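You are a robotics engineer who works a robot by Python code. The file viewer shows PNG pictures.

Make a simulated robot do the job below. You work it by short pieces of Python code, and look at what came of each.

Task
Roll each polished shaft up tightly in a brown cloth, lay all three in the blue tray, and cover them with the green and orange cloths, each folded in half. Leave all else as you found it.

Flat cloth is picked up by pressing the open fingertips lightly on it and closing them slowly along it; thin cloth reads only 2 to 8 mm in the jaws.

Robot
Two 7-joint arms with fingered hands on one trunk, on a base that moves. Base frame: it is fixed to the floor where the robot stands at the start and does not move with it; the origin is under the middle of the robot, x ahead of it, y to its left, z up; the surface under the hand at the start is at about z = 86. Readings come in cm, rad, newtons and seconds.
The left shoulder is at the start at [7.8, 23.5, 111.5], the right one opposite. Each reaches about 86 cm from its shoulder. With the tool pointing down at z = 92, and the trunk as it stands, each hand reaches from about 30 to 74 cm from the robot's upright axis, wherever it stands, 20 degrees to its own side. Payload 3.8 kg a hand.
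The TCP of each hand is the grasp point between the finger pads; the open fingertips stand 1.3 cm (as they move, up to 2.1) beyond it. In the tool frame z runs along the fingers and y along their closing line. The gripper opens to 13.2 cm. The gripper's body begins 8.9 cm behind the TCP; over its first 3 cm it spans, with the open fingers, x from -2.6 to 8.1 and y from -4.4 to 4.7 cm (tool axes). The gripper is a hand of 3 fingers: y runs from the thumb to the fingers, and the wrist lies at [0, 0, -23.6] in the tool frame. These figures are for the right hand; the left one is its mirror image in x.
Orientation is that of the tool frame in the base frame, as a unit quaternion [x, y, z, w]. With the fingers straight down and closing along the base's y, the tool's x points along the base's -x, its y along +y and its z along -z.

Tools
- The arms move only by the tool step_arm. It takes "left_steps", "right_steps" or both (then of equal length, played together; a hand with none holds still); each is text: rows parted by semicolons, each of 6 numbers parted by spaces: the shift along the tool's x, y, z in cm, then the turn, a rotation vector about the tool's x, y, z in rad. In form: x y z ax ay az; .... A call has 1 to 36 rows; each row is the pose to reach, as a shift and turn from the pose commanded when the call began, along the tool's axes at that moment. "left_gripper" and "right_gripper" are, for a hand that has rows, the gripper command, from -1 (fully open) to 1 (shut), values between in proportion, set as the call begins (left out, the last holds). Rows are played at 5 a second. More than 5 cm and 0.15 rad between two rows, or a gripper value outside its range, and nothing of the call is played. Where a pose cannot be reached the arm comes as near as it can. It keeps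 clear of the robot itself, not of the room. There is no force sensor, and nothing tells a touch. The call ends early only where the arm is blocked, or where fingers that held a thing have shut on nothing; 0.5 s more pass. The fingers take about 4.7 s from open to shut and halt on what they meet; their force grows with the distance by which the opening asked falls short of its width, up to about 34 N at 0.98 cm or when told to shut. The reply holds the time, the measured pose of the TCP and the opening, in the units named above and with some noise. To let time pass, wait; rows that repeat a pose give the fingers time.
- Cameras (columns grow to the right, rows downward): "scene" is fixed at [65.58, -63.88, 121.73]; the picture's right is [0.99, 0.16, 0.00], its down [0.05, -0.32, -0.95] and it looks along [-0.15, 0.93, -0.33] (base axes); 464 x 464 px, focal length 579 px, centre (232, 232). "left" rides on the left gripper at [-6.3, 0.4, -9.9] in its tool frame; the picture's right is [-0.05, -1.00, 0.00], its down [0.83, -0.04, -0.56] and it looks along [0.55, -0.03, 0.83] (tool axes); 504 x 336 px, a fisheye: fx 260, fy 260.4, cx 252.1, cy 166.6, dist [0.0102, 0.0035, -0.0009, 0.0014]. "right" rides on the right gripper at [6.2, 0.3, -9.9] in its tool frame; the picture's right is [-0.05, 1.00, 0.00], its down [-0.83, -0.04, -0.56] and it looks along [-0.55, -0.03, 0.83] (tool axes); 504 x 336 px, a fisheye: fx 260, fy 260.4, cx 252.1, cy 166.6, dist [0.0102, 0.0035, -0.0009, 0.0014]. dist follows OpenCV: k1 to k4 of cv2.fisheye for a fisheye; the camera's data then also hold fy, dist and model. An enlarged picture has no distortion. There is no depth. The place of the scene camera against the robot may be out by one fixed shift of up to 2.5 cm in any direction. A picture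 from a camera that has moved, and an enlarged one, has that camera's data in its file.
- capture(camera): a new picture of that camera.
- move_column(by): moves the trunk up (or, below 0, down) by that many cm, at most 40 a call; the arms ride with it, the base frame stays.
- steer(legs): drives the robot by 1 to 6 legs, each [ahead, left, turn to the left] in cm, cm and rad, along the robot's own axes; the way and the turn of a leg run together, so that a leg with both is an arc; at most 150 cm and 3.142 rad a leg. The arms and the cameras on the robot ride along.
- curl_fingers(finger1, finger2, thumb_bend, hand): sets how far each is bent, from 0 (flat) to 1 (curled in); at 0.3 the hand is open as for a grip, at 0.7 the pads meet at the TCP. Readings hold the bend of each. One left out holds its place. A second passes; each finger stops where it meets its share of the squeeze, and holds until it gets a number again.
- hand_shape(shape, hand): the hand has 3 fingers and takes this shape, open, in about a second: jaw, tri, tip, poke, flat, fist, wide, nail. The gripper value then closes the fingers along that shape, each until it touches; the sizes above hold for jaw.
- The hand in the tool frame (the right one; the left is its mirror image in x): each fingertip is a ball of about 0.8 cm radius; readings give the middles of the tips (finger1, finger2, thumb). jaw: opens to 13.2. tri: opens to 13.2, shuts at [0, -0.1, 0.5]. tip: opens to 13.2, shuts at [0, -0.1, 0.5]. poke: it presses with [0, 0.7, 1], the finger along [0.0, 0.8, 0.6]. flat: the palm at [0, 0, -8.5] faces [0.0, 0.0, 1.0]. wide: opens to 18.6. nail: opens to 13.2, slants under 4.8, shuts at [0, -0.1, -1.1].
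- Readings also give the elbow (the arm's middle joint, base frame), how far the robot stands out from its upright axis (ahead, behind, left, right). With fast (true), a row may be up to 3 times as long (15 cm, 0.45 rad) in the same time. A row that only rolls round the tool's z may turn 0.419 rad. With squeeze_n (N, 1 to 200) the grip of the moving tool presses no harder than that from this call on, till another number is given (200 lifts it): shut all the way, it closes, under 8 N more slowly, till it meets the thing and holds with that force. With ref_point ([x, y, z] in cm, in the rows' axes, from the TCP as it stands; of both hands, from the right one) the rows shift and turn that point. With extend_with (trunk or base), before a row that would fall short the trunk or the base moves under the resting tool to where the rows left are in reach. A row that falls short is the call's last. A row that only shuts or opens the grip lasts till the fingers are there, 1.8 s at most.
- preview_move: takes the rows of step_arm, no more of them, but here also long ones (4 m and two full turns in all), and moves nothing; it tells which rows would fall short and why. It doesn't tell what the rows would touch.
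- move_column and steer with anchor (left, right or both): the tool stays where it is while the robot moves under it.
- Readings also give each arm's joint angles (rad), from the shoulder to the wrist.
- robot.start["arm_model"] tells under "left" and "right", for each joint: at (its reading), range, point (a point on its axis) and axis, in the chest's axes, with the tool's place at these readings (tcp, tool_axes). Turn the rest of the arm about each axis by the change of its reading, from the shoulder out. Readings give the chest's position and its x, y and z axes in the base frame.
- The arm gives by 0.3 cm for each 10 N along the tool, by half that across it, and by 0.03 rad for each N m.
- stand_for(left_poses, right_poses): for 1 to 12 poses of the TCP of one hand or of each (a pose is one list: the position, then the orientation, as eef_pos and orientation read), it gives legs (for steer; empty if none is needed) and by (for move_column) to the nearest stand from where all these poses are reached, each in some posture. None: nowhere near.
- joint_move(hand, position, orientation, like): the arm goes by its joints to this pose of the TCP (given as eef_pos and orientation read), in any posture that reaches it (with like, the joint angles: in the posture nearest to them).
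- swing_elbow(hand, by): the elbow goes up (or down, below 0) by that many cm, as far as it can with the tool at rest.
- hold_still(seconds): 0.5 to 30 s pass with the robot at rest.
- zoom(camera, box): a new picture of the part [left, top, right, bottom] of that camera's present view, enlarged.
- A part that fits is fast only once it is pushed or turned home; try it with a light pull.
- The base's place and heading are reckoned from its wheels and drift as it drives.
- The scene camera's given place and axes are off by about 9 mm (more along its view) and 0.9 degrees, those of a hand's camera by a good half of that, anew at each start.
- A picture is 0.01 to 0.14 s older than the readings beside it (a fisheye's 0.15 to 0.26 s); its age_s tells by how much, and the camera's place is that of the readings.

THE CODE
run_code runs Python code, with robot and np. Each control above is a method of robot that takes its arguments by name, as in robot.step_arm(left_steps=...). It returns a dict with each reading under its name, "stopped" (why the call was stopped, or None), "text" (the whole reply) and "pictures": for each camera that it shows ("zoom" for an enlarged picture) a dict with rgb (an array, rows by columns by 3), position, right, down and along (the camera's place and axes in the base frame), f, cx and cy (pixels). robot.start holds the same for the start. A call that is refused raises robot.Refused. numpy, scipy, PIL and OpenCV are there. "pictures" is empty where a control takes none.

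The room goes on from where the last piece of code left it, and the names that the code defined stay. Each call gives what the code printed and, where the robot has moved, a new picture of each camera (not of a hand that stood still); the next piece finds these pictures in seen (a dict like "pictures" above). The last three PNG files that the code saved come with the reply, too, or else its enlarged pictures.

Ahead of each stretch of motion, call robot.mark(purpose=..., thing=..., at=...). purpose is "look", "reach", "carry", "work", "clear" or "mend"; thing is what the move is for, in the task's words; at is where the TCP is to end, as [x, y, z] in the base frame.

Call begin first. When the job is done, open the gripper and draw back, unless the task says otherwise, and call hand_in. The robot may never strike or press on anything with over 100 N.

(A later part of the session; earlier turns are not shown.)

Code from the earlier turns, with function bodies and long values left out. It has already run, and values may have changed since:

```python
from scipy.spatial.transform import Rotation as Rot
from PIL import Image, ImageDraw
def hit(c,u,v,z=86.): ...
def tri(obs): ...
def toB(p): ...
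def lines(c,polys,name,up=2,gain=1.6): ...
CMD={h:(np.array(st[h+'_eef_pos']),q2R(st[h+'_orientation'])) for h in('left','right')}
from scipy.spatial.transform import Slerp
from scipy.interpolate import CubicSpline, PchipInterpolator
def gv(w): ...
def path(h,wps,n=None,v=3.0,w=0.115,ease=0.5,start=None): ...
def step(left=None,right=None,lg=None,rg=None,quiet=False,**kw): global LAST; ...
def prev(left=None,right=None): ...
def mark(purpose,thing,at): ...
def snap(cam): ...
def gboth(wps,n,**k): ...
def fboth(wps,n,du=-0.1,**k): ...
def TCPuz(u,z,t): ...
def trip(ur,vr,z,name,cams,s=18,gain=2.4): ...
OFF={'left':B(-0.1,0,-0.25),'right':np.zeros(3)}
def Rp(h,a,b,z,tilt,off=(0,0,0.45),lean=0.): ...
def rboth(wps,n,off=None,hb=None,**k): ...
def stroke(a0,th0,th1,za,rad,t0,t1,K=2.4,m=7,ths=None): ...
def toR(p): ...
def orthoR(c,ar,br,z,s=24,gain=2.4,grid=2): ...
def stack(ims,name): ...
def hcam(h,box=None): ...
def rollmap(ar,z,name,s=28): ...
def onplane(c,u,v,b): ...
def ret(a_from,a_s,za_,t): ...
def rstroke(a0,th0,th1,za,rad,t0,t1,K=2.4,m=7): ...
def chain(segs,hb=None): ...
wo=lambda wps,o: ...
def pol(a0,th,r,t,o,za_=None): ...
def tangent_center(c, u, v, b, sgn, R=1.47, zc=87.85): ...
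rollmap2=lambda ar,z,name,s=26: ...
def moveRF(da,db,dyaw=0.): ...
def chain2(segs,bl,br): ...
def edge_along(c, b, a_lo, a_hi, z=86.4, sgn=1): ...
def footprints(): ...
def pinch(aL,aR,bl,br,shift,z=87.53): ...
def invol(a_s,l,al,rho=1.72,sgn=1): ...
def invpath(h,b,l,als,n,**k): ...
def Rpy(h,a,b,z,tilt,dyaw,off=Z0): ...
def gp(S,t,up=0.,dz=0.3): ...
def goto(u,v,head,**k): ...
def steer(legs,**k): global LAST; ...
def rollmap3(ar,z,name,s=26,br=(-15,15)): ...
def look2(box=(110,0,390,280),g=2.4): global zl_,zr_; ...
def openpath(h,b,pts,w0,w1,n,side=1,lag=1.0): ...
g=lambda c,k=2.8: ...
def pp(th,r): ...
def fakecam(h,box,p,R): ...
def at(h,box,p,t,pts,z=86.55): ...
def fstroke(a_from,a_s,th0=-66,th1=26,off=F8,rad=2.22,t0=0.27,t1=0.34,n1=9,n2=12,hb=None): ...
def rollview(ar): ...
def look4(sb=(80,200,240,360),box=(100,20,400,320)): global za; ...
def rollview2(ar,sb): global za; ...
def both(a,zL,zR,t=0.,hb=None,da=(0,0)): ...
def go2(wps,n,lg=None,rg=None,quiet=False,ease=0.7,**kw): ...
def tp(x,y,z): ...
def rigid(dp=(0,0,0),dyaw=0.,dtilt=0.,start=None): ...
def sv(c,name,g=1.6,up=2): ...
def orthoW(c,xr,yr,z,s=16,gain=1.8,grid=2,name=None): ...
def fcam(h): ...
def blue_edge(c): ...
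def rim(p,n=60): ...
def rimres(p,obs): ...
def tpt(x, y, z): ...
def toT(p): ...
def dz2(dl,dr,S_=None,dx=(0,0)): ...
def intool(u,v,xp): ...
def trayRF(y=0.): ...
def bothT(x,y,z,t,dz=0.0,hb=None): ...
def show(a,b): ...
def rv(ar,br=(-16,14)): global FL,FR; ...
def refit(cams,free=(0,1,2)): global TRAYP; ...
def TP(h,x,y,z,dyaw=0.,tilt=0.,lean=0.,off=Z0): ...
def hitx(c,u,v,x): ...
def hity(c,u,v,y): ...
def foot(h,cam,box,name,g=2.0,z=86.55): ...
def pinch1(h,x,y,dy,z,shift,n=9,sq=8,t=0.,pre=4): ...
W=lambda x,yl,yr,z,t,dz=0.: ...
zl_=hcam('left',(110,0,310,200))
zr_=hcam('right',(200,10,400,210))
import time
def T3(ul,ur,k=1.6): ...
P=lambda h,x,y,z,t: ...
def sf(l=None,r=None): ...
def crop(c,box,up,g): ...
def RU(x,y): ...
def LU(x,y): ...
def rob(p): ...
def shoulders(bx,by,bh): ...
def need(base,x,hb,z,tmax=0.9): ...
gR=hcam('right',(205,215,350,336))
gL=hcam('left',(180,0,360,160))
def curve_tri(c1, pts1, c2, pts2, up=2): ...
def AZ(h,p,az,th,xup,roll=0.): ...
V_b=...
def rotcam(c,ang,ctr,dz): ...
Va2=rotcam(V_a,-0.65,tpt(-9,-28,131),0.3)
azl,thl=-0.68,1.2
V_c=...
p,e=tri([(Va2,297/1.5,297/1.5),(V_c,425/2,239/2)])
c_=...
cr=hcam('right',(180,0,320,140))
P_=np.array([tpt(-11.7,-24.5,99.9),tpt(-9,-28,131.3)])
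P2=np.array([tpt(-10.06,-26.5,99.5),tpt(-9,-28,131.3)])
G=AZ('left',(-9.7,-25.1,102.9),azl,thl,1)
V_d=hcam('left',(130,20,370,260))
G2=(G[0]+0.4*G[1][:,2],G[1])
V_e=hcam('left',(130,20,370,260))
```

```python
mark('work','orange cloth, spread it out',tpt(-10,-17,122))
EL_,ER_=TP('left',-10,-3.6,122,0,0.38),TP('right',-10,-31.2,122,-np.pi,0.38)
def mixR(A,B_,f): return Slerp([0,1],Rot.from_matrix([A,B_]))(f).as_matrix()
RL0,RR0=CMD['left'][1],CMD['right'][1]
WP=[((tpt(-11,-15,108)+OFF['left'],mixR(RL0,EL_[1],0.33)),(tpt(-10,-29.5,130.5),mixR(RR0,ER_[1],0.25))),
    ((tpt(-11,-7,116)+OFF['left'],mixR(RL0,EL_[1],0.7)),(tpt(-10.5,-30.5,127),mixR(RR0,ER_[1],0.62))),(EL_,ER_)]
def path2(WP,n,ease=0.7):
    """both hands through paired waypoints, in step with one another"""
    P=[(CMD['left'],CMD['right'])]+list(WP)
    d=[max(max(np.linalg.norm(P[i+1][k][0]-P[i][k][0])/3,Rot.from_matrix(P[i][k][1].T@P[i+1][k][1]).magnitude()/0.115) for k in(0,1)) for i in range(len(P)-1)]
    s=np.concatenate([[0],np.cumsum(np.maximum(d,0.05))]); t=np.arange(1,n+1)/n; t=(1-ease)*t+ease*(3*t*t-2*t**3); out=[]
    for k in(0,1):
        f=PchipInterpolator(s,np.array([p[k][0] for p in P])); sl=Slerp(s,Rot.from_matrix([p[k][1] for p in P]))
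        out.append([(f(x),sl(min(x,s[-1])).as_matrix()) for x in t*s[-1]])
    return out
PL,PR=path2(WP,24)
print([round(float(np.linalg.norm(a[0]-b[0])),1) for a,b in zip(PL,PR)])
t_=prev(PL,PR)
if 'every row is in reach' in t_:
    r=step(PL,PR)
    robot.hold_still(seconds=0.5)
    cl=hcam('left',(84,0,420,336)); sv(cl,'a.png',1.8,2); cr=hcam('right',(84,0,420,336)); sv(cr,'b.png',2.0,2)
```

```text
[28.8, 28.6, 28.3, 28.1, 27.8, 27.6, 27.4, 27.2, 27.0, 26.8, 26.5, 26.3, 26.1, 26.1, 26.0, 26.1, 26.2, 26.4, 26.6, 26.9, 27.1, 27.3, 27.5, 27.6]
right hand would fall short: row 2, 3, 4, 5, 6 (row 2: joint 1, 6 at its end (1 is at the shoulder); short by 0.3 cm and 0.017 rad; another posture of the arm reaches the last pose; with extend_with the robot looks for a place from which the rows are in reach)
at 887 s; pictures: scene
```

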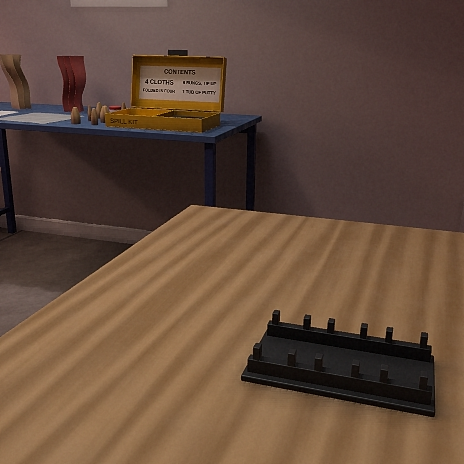

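```python
WP=[((tpt(-11,-15,107.5)+OFF['left'],mixR(RL0,EL_[1],0.33)),TP('right',-9.5,-29.5,129.3,-np.pi+0.08,0.33,-0.58)),
    ((tpt(-11,-7,115.5)+OFF['left'],mixR(RL0,EL_[1],0.7)),TP('right',-10.2,-30.5,126,-np.pi,0.42,-0.28)),(EL_,ER_)]
PL,PR=path2(WP,24)
print([round(float(np.linalg.norm(a[0]-b[0])),1) for a,b in zip(PL,PR)])
t_=prev(PL,PR)
if 'every row is in reach' in t_:
    r=step(PL,PR)
    robot.hold_still(seconds=0.5)
    cl=hcam('left',(84,0,420,336)); sv(cl,'a.png',1.8,2); cr=hcam('right',(84,0,420,336)); sv(cr,'b.png',2.0,2)
```

```text
[28.7, 28.5, 28.2, 27.9, 27.6, 27.2, 26.9, 26.7, 26.4, 26.2, 26.0, 25.8, 25.7, 25.7, 25.8, 25.9, 26.1, 26.3, 26.6, 26.8, 27.1, 27.3, 27.5, 27.6]
every row is in reach
t=891.8 left: B[ 48.03 -52.89 121.71] err[-0.06 -0.08 -0.04] rot[ 0.002 -0.001  0.004] w=0.0 tips=[[-1.17, 0.59, 0.55], [1.18, 0.49, 0.66], [-0.02, -0.48, 0.41]]
t=891.8 right: B[ 53.89 -79.81 121.95] err[-0.11 -0.02 -0.05] rot[ 0.001 -0.003 -0.002] w=0.0 tips=[[1.23, 0.21, 0.46], [-1.22, 0.16, 0.61], [-0.01, -0.54, 0.32]]
at 893 s; pictures: scene, right, left, a.png, b.png
```

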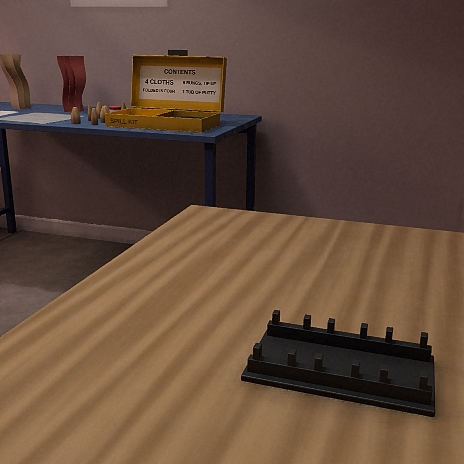

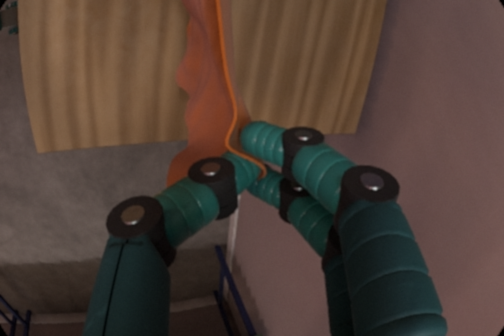

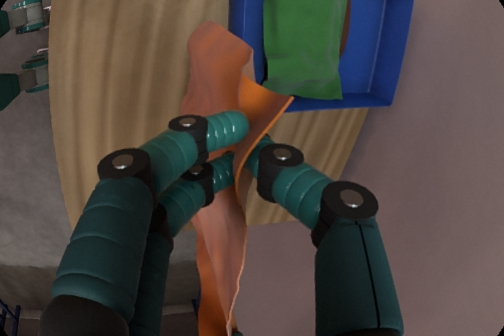

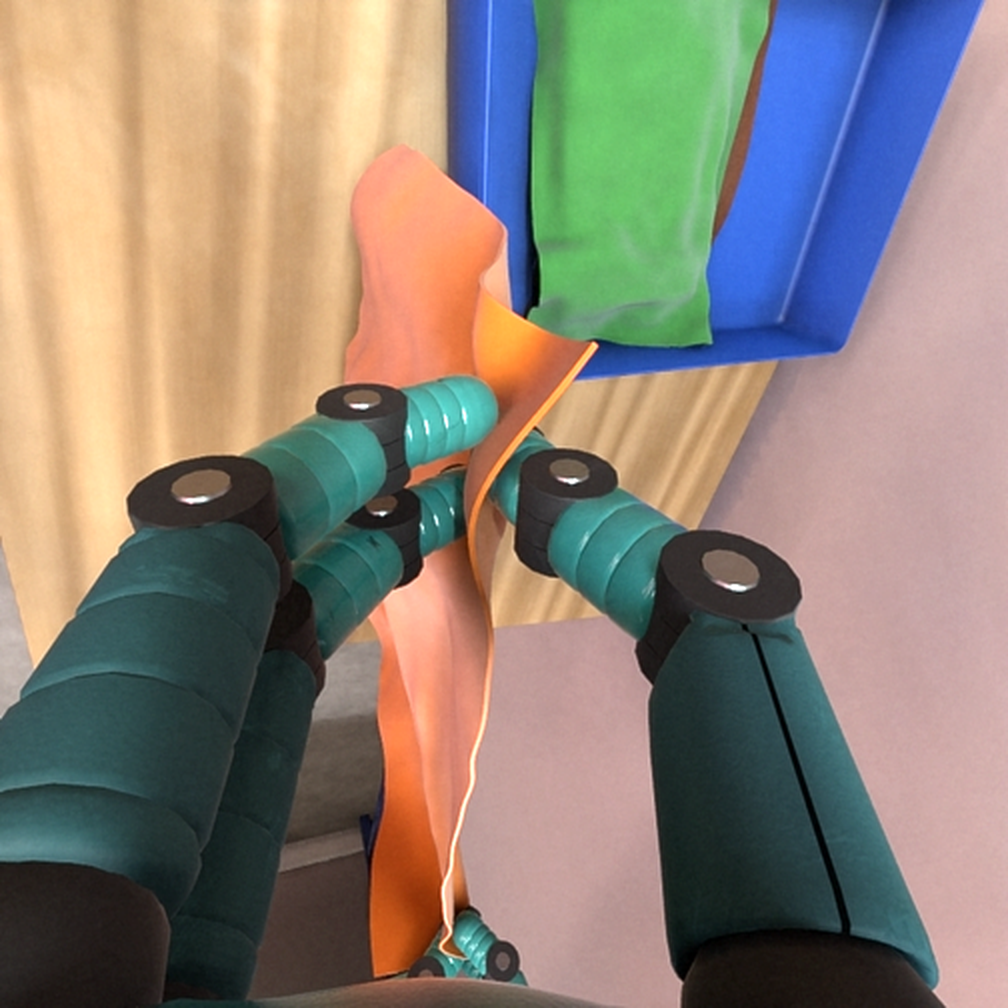

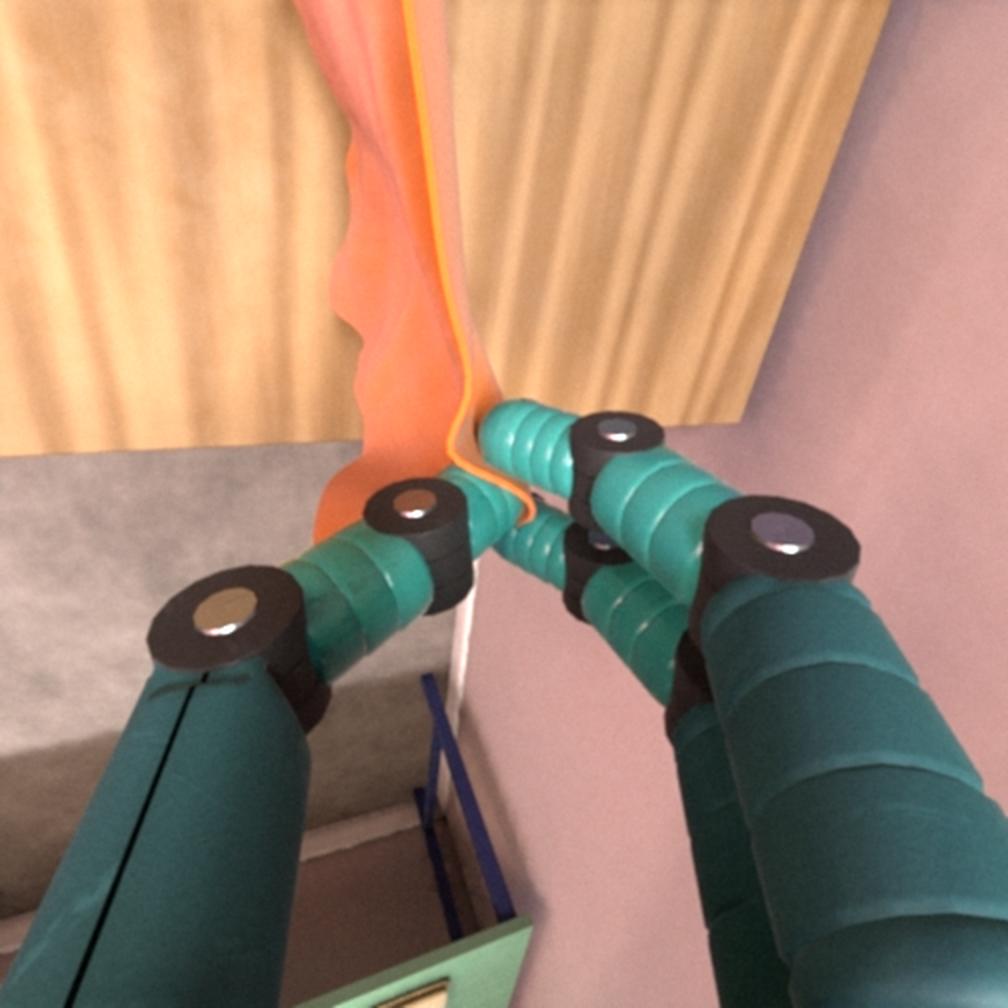

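```python
print(hitx(cl,400/2,147/2,-10).round(1),toT(hit(cl,400/2,147/2,94.3)).round(1),toT(hit(cr,333/2,290/2,94.3)).round(1))
mark('work','orange cloth, lay it flat on the bench',tpt(-30.5,-17,88.8))
OW=lambda x,z,t,dy=0.4,yl=-3.4,yr=-31.4:(TP('left',x,yl,z,0,t),TP('right',x,yr,z,-np.pi+dy,t))
PL,PR=path2([OW(-7,118,0.36,0.25),OW(-4.8,114.3,0.32),OW(-7,111.2,0.27),OW(-13,105.3,0.2)],18)
t_=prev(PL+[OW(-21,97.5,0.1)[0],OW(-30.5,88.8,0.0)[0]],PR+[OW(-21,97.5,0.1)[1],OW(-30.5,88.8,0.0)[1]])
if 'every row is in reach' in t_:
    r=step(PL,PR)
    cl=hcam('left',(124,0,460,336)); sv(cl,'a.png',1.8,2); cr=hcam('right',(124,0,460,336)); sv(cr,'b.png',2.0,2)
```

```text
[-10.    1.8 114.2] [-5.4  0.8 94.3] [-10.5 -32.7  94.3]
every row is in reach
t=896.7 left: B[ 45.04 -53.39 105.06] err[-0.07 -0.14  0.01] rot[0.002 0.    0.001] w=0.0 tips=[[-1.17, 0.59, 0.55], [1.18, 0.49, 0.66], [-0.02, -0.48, 0.41]]
t=896.7 right: B[ 51.06 -80.7  105.34] err[-0.05 -0.09  0.04] rot[-0.001 -0.009 -0.002] w=0.0 tips=[[1.23, 0.21, 0.46], [-1.15, 0.3, 0.68], [0.0, -0.36, 0.41]]
at 899 s; pictures: scene, right, left, a.png, b.png
```

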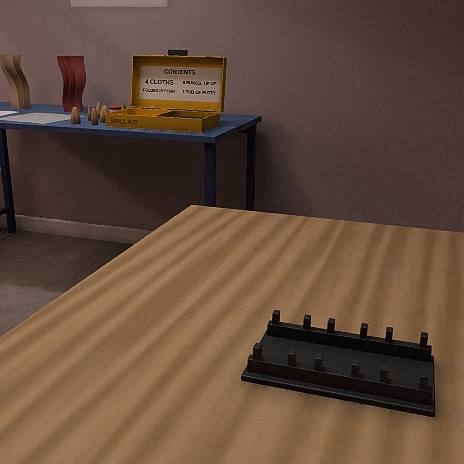

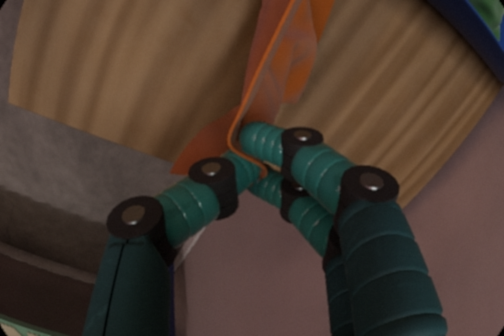

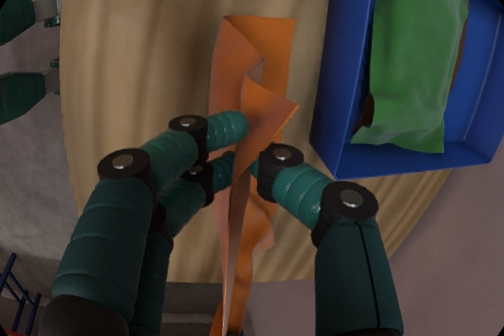

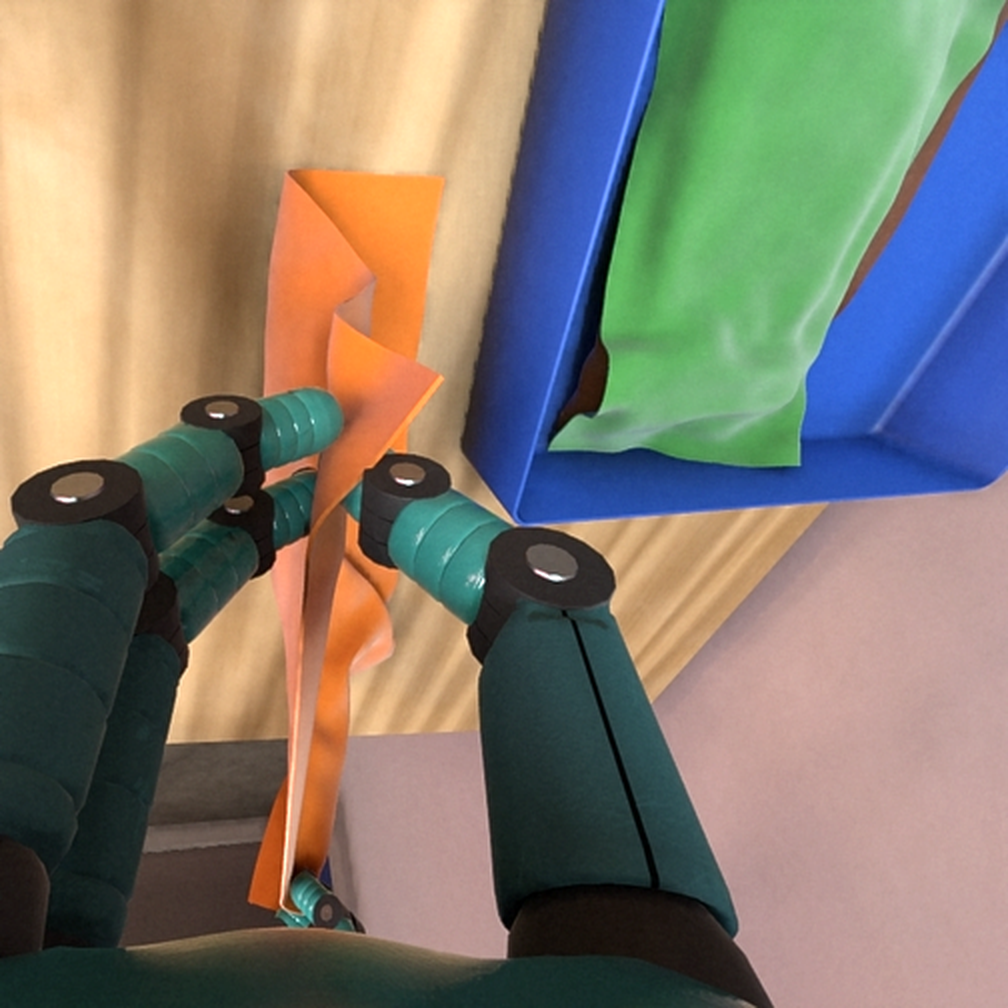

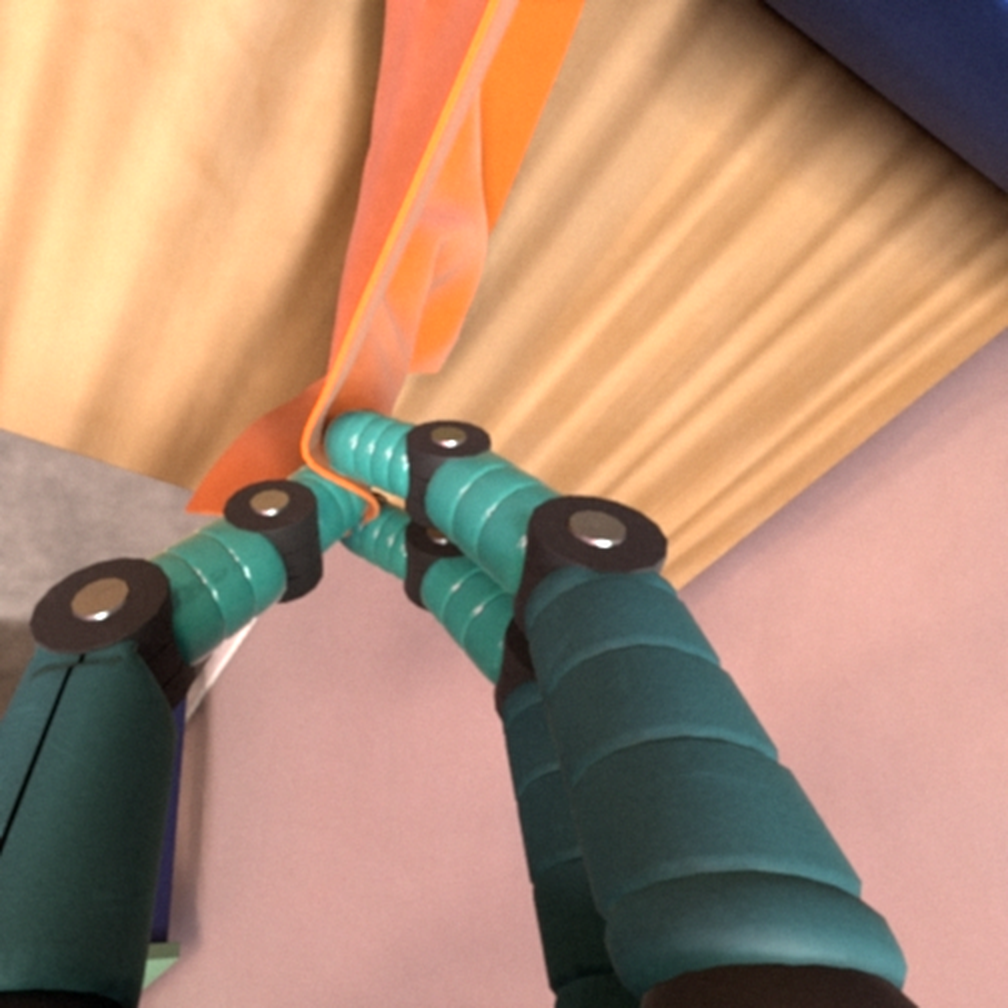

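```python
c1=hcam('left',(200,185,300,285)); sv(c1,'a.png',1.7,2)
c2=hcam('right',(160,40,320,200)); sv(c2,'b.png',1.7,2)
print(toT(c1['position']),toT(c2['position']))
for n,(c,u,v) in dict(Od=(cl,443,177),e1=(cl,408,450),e2=(cl,392,650),r1=(cr,437,372),r2=(cr,490,245),r3=(cr,583,5)).items(): print(n,toT(hit(c,u/2,v/2,86.6)).round(1))
```

```text
[-15.15555232   2.78857593 115.22491582] [-16.93295833 -25.53783565 114.09806247]
Od [-4.5  2.1 86.6]
e1 [ -4.3 -13.7  86.6]
e2 [ -3.  -34.9  86.6]
r1 [ -2.7 -33.7  86.6]
r2 [ -3.1 -26.4  86.6]
r3 [ -4.  -16.9  86.6]
at 901 s; pictures: a.png, b.png
```

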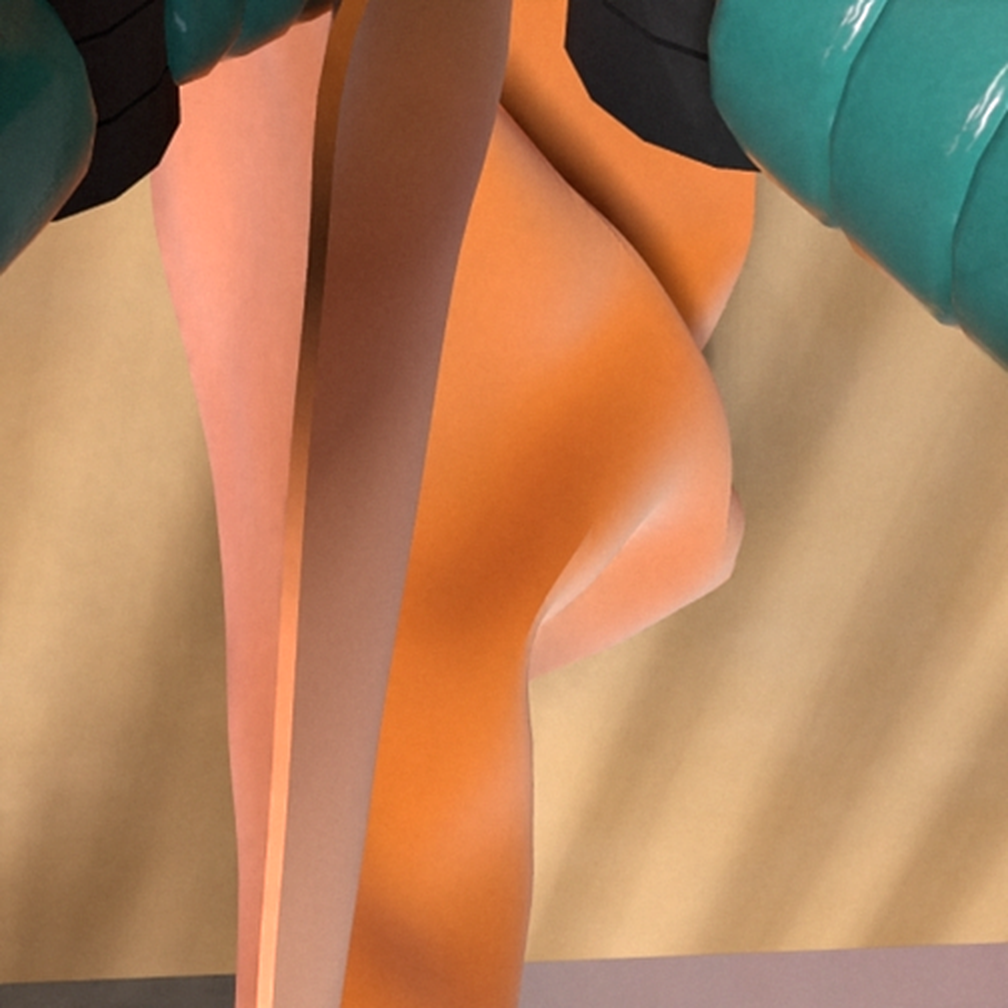

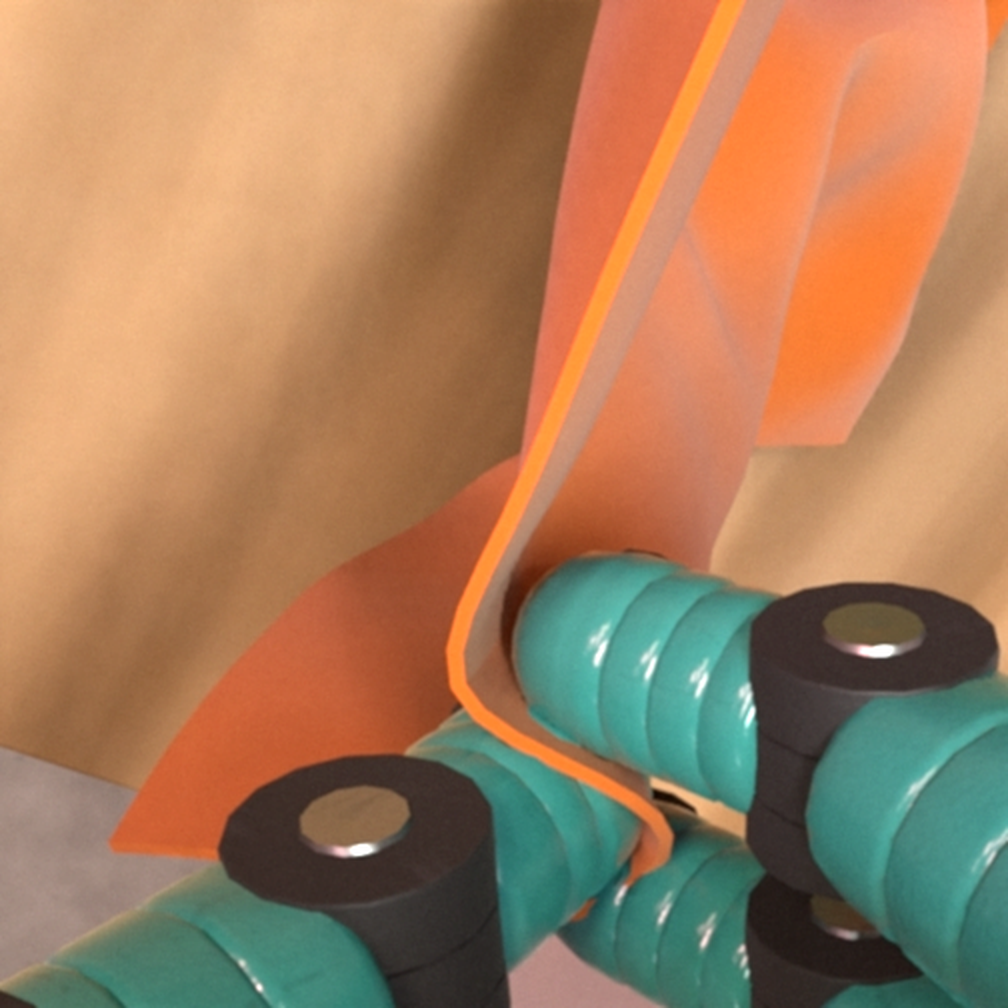

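```python
PL,PR=path2([OW(-21,98.0,0.1,0.3),OW(-28,92.0,0.03,0.15),OW(-32.0,88.9,0.0,0.0)],16)
t_=prev(PL,PR)
if 'every row is in reach' in t_:
    r=step(PL,PR)
    cl=hcam('left',(168,0,504,336)); sv(cl,'a.png',1.8,2); cr=hcam('right',(100,0,436,336)); sv(cr,'b.png',2.0,2)
```

```text
every row is in reach
t=906.2 left: B[ 26.5  -57.34  88.71] err[-0.04 -0.1   0.06] rot[-0.003 -0.     0.003] w=0.0 tips=[[-1.17, 0.59, 0.55], [1.18, 0.49, 0.66], [-0.02, -0.48, 0.41]]
t=906.2 right: B[ 32.62 -84.72  88.94] err[ 0.09 -0.1   0.04] rot[ 0.004 -0.001  0.003] w=0.0 tips=[[1.23, 0.21, 0.46], [-1.15, 0.3, 0.68], [0.0, -0.36, 0.41]]
at 907 s; pictures: scene, right, left, a.png, b.png
```

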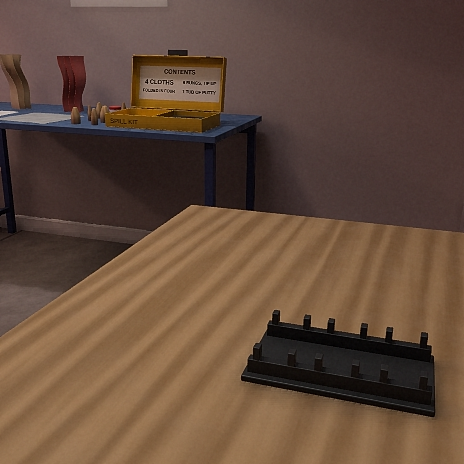

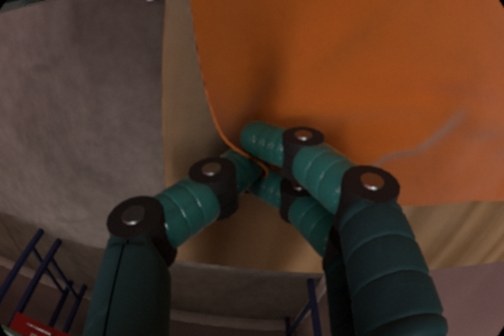

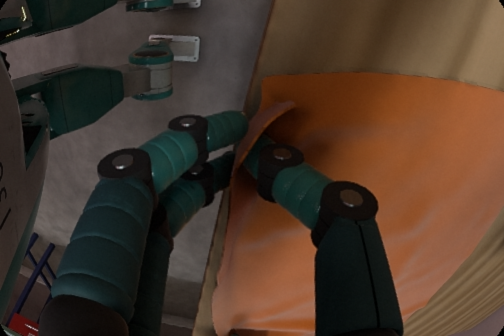

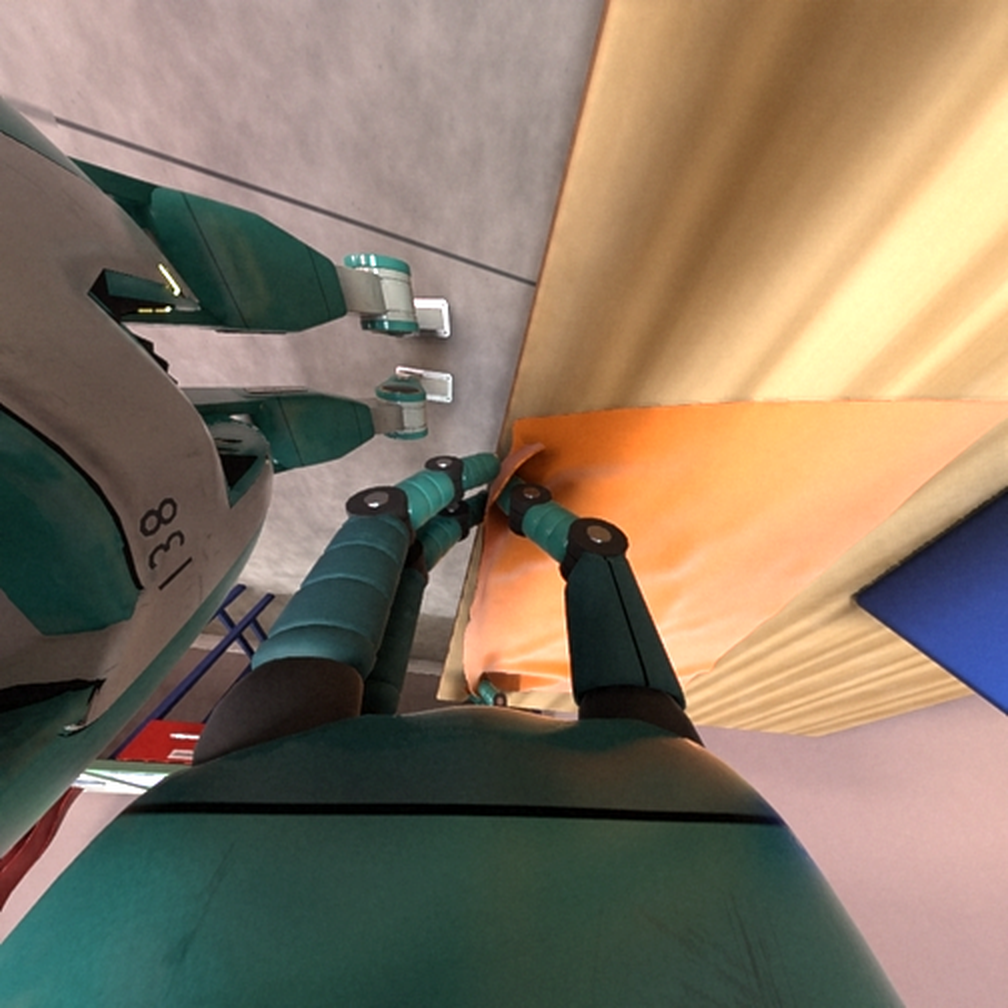

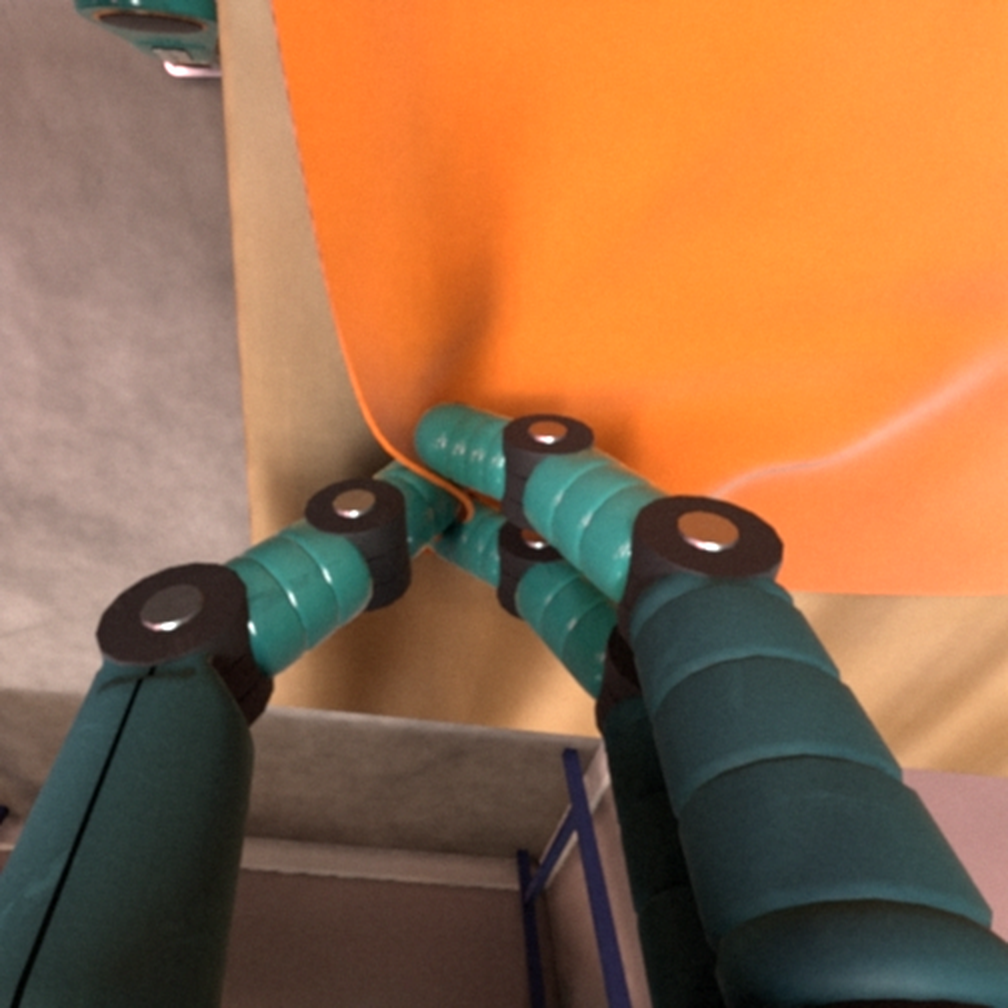

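```python
mark('clear','orange cloth',tpt(-22,-17,108))
a=OW(-32.8,88.6,0.0,0.0); b=OW(-33.3,88.6,0.0,0.0)
r=step([a[0]]+[b[0]]*4,[a[1]]+[b[1]]*4,lg=gv(4.6),rg=gv(4.6),quiet=True)
WP=[OW(-33.6,93,0.0,0.0),(TP('left',-28,-2,101,0,0.05),TP('right',-28,-32,101,-2.2,0.05)),(TP('left',-19,0,110,0,0.1),TP('right',-19,-32,110,-0.1,0.1))]
PL,PR=path2(WP,30,ease=0.2)
t_=prev(PL,PR)
if 'every row is in reach' in t_:
    r=step(PL,PR)
    FL,FR=fcam('left'),fcam('right'); sv(FL,'a.png',1.7); sv(FR,'b.png',1.9)
    a_=orthoR(FL,(-38,2),(-44,6),86.55,s=12,gain=1.6); b_=orthoR(FR,(-38,2),(-44,6),86.55,s=12,gain=1.9)
    W_=Image.new('RGB',(a_.width*2,a_.height)); W_.paste(a_,(0,0)); W_.paste(b_,(a_.width,0)); W_.save('c.png')
```

```text
every row is in reach
t=915.1 left: B[ 38.45 -51.22 109.78] err[-0.08 -0.03  0.03] rot[-0.002 -0.002 -0.   ] w=4.55 tips=[[-1.18, 3.07, 0.53], [1.21, 3.13, 0.46], [0.06, -3.2, 0.39]]
t=915.1 right: B[ 45.24 -82.42 110.  ] err[-0.13  0.05  0.  ] rot[-0.004 -0.003  0.006] w=4.59 tips=[[1.2, 3.07, 0.44], [-1.25, 3.12, 0.51], [-0.03, -3.17, 0.33]]
at 915 s; pictures: scene, right, left, a.png, b.png, c.png
```

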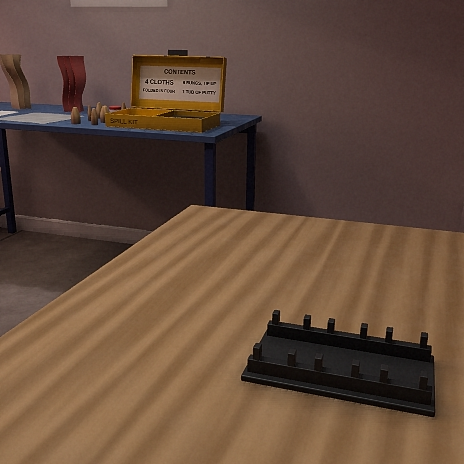

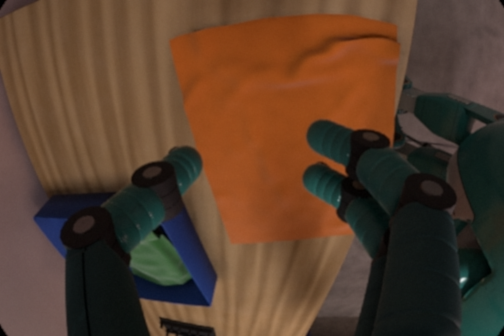

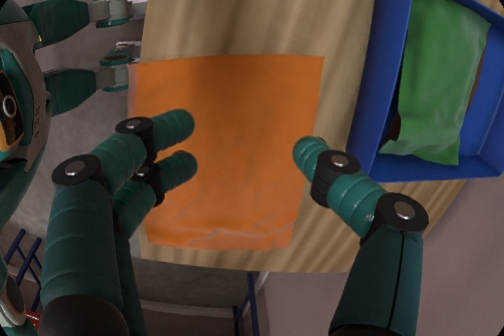

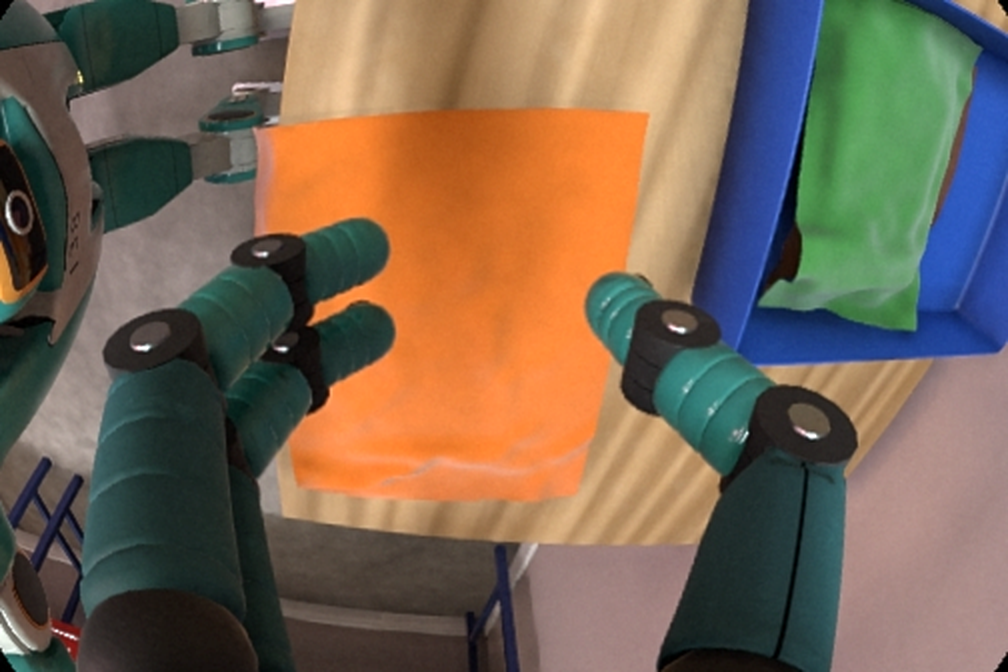

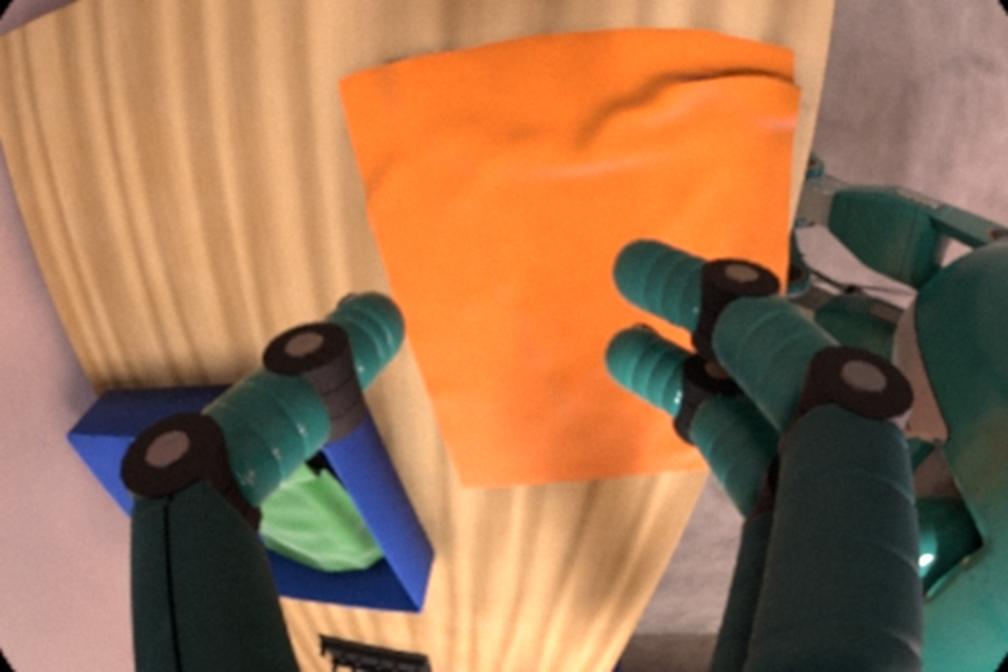

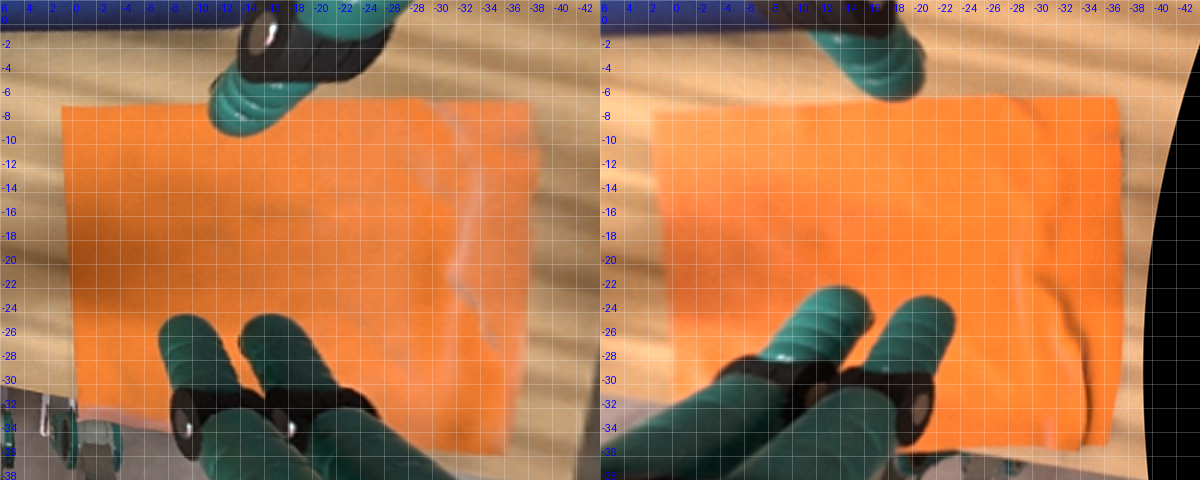

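```python
OL_flat,OR_flat=FL,FR
def TT(obs):
    p,e=tri([(c,u/k,v/k) for c,u,v,k in obs]); return toT(p).round(2),np.round(e,2)
print('pleat end',TT([(zr_,620,430,1.6),(gR,843,357,2)]))
print('left near corner',TT([(zl_,117,155,1.6),(gR,767,577,2)]))
print('pleat mid',TT([(zr_,442,462,1.6),(gR,610,380,2)]))
n1=hcam('left',(370,0,504,175)); sv(n1,'a.png',2.2,2)
sv(gL,'b.png',2.0,2)
n2=hcam('right',(110,205,225,310)); sv(n2,'c.png',2.2,1.6)
```

```text
pleat end (array([ 4.87, -4.71, 90.88]), array([0.06, 0.06]))
left near corner (array([ 4.47, 12.31, 87.22]), array([0.27, 0.27]))
pleat mid (array([10.72, -3.08, 91.04]), array([0.25, 0.25]))
at 915 s; pictures: a.png, b.png, c.png
```

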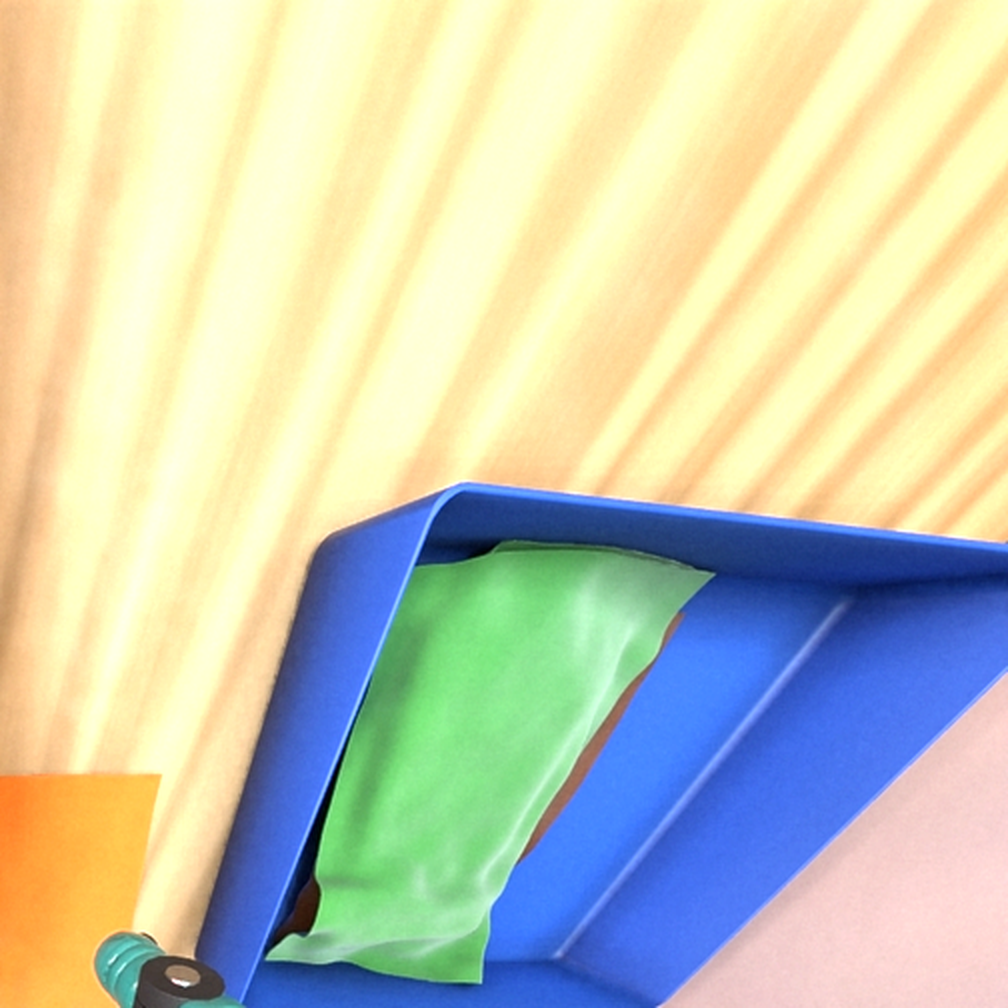

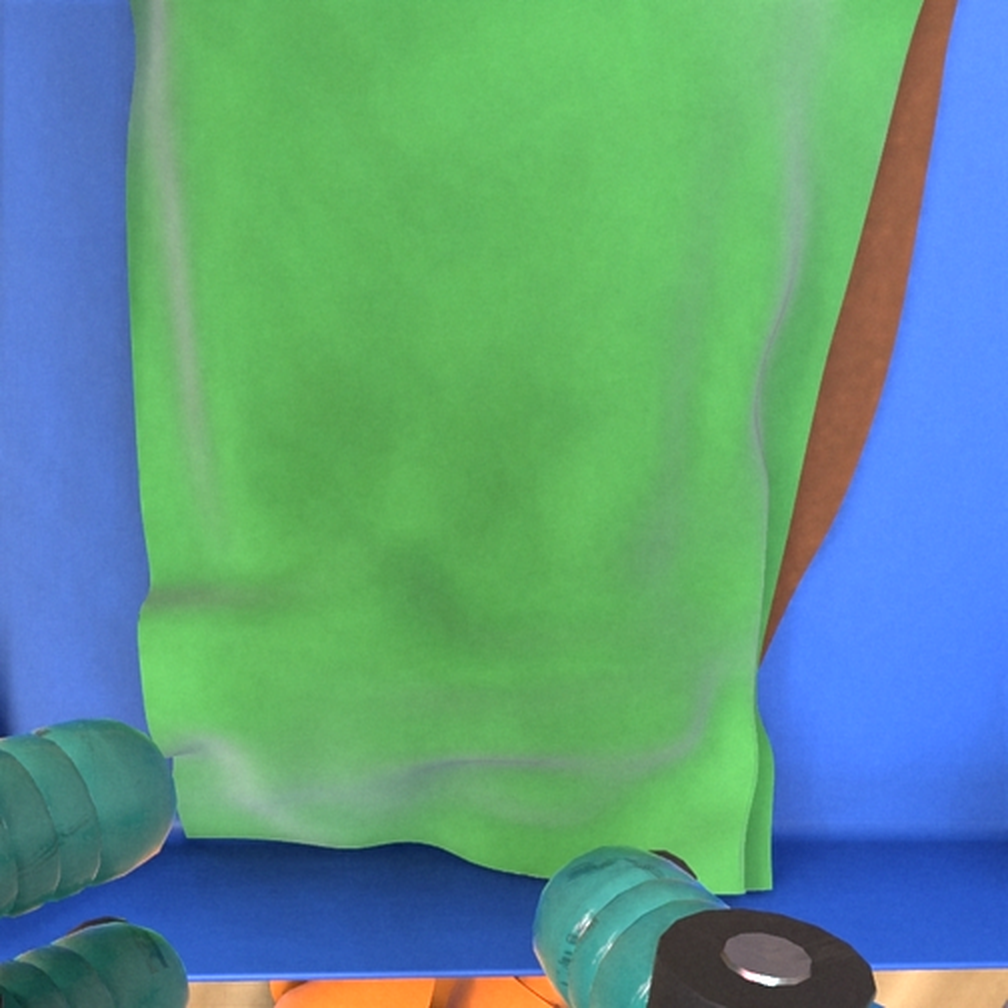

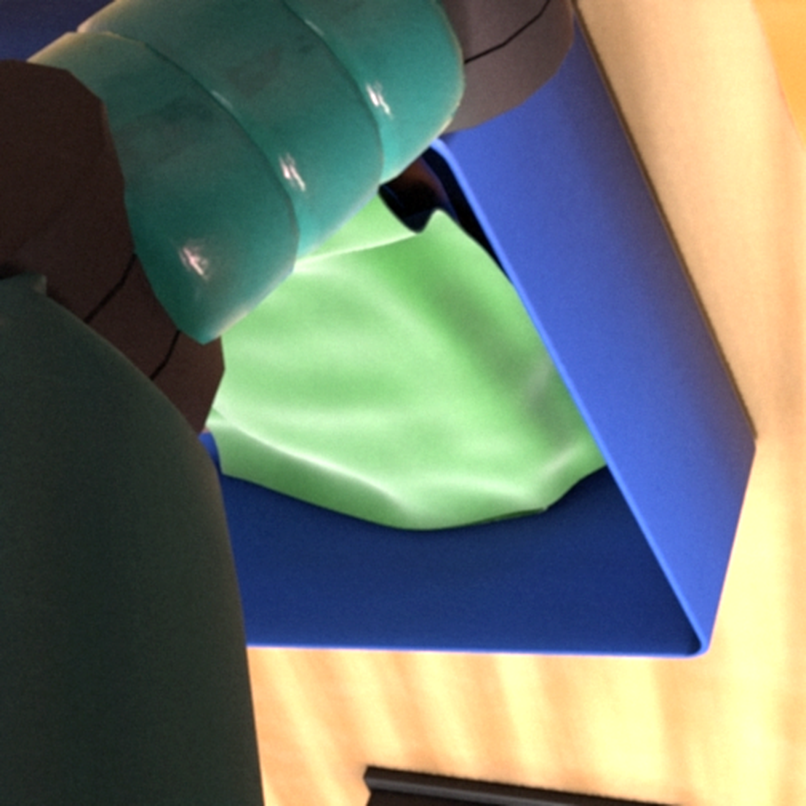

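```python
mark('mend','green cloth, lift it off to rewind the far roll',tpt(6,-7,91))
q=toB(tpt(-54,0.5,0)); leg=goto(q[0],q[1],0.045); print(leg,q)
r=steer([leg])
PL=path('left',[TP('left',-1.5,5,99.5,0,0.12)],n=11,ease=0.9)
PR=path('right',[TP('right',-4,-16,105,0,0.12),TP('right',-1.5,-7.5,99.5,0,0.12)],n=11,ease=0.9)
t_=prev(PL,PR)
if 'every row is in reach' in t_:
    r=step(PL,PR,lg=gv(4.6),rg=gv(4.6))
    FL,FR=fcam('left'),fcam('right'); p_=refit([FL,FR])
    eL=hcam('left',(270,20,440,280)); sv(eL,'a.png',2.4,2); eR=hcam('right',(70,20,240,280)); sv(eR,'b.png',2.8,2)
    lines(FR,[rim(p_)],'c.png',2,2.4)
```

```text
[8.623807182205947, 1.657782832216235, 0.0010000000000000009] [  4.31303915 -58.06548834   0.        ]
None [-4.86, -58.32, 0.043] [  4.73 -58.33   0.  ]
left [ 46.47 -47.77 109.77]
right [ 53.33 -78.92 110.03]
right hand would fall short: row 6, 7, 8, 9, 10, 11 (row 6: joint 2 at its end (1 is at the shoulder); short by 1.1 cm and 0.0 rad; another posture of the arm reaches the last pose; with extend_with the robot looks for a place from which the rows are in reach)
at 917 s; pictures: scene, right, left
```

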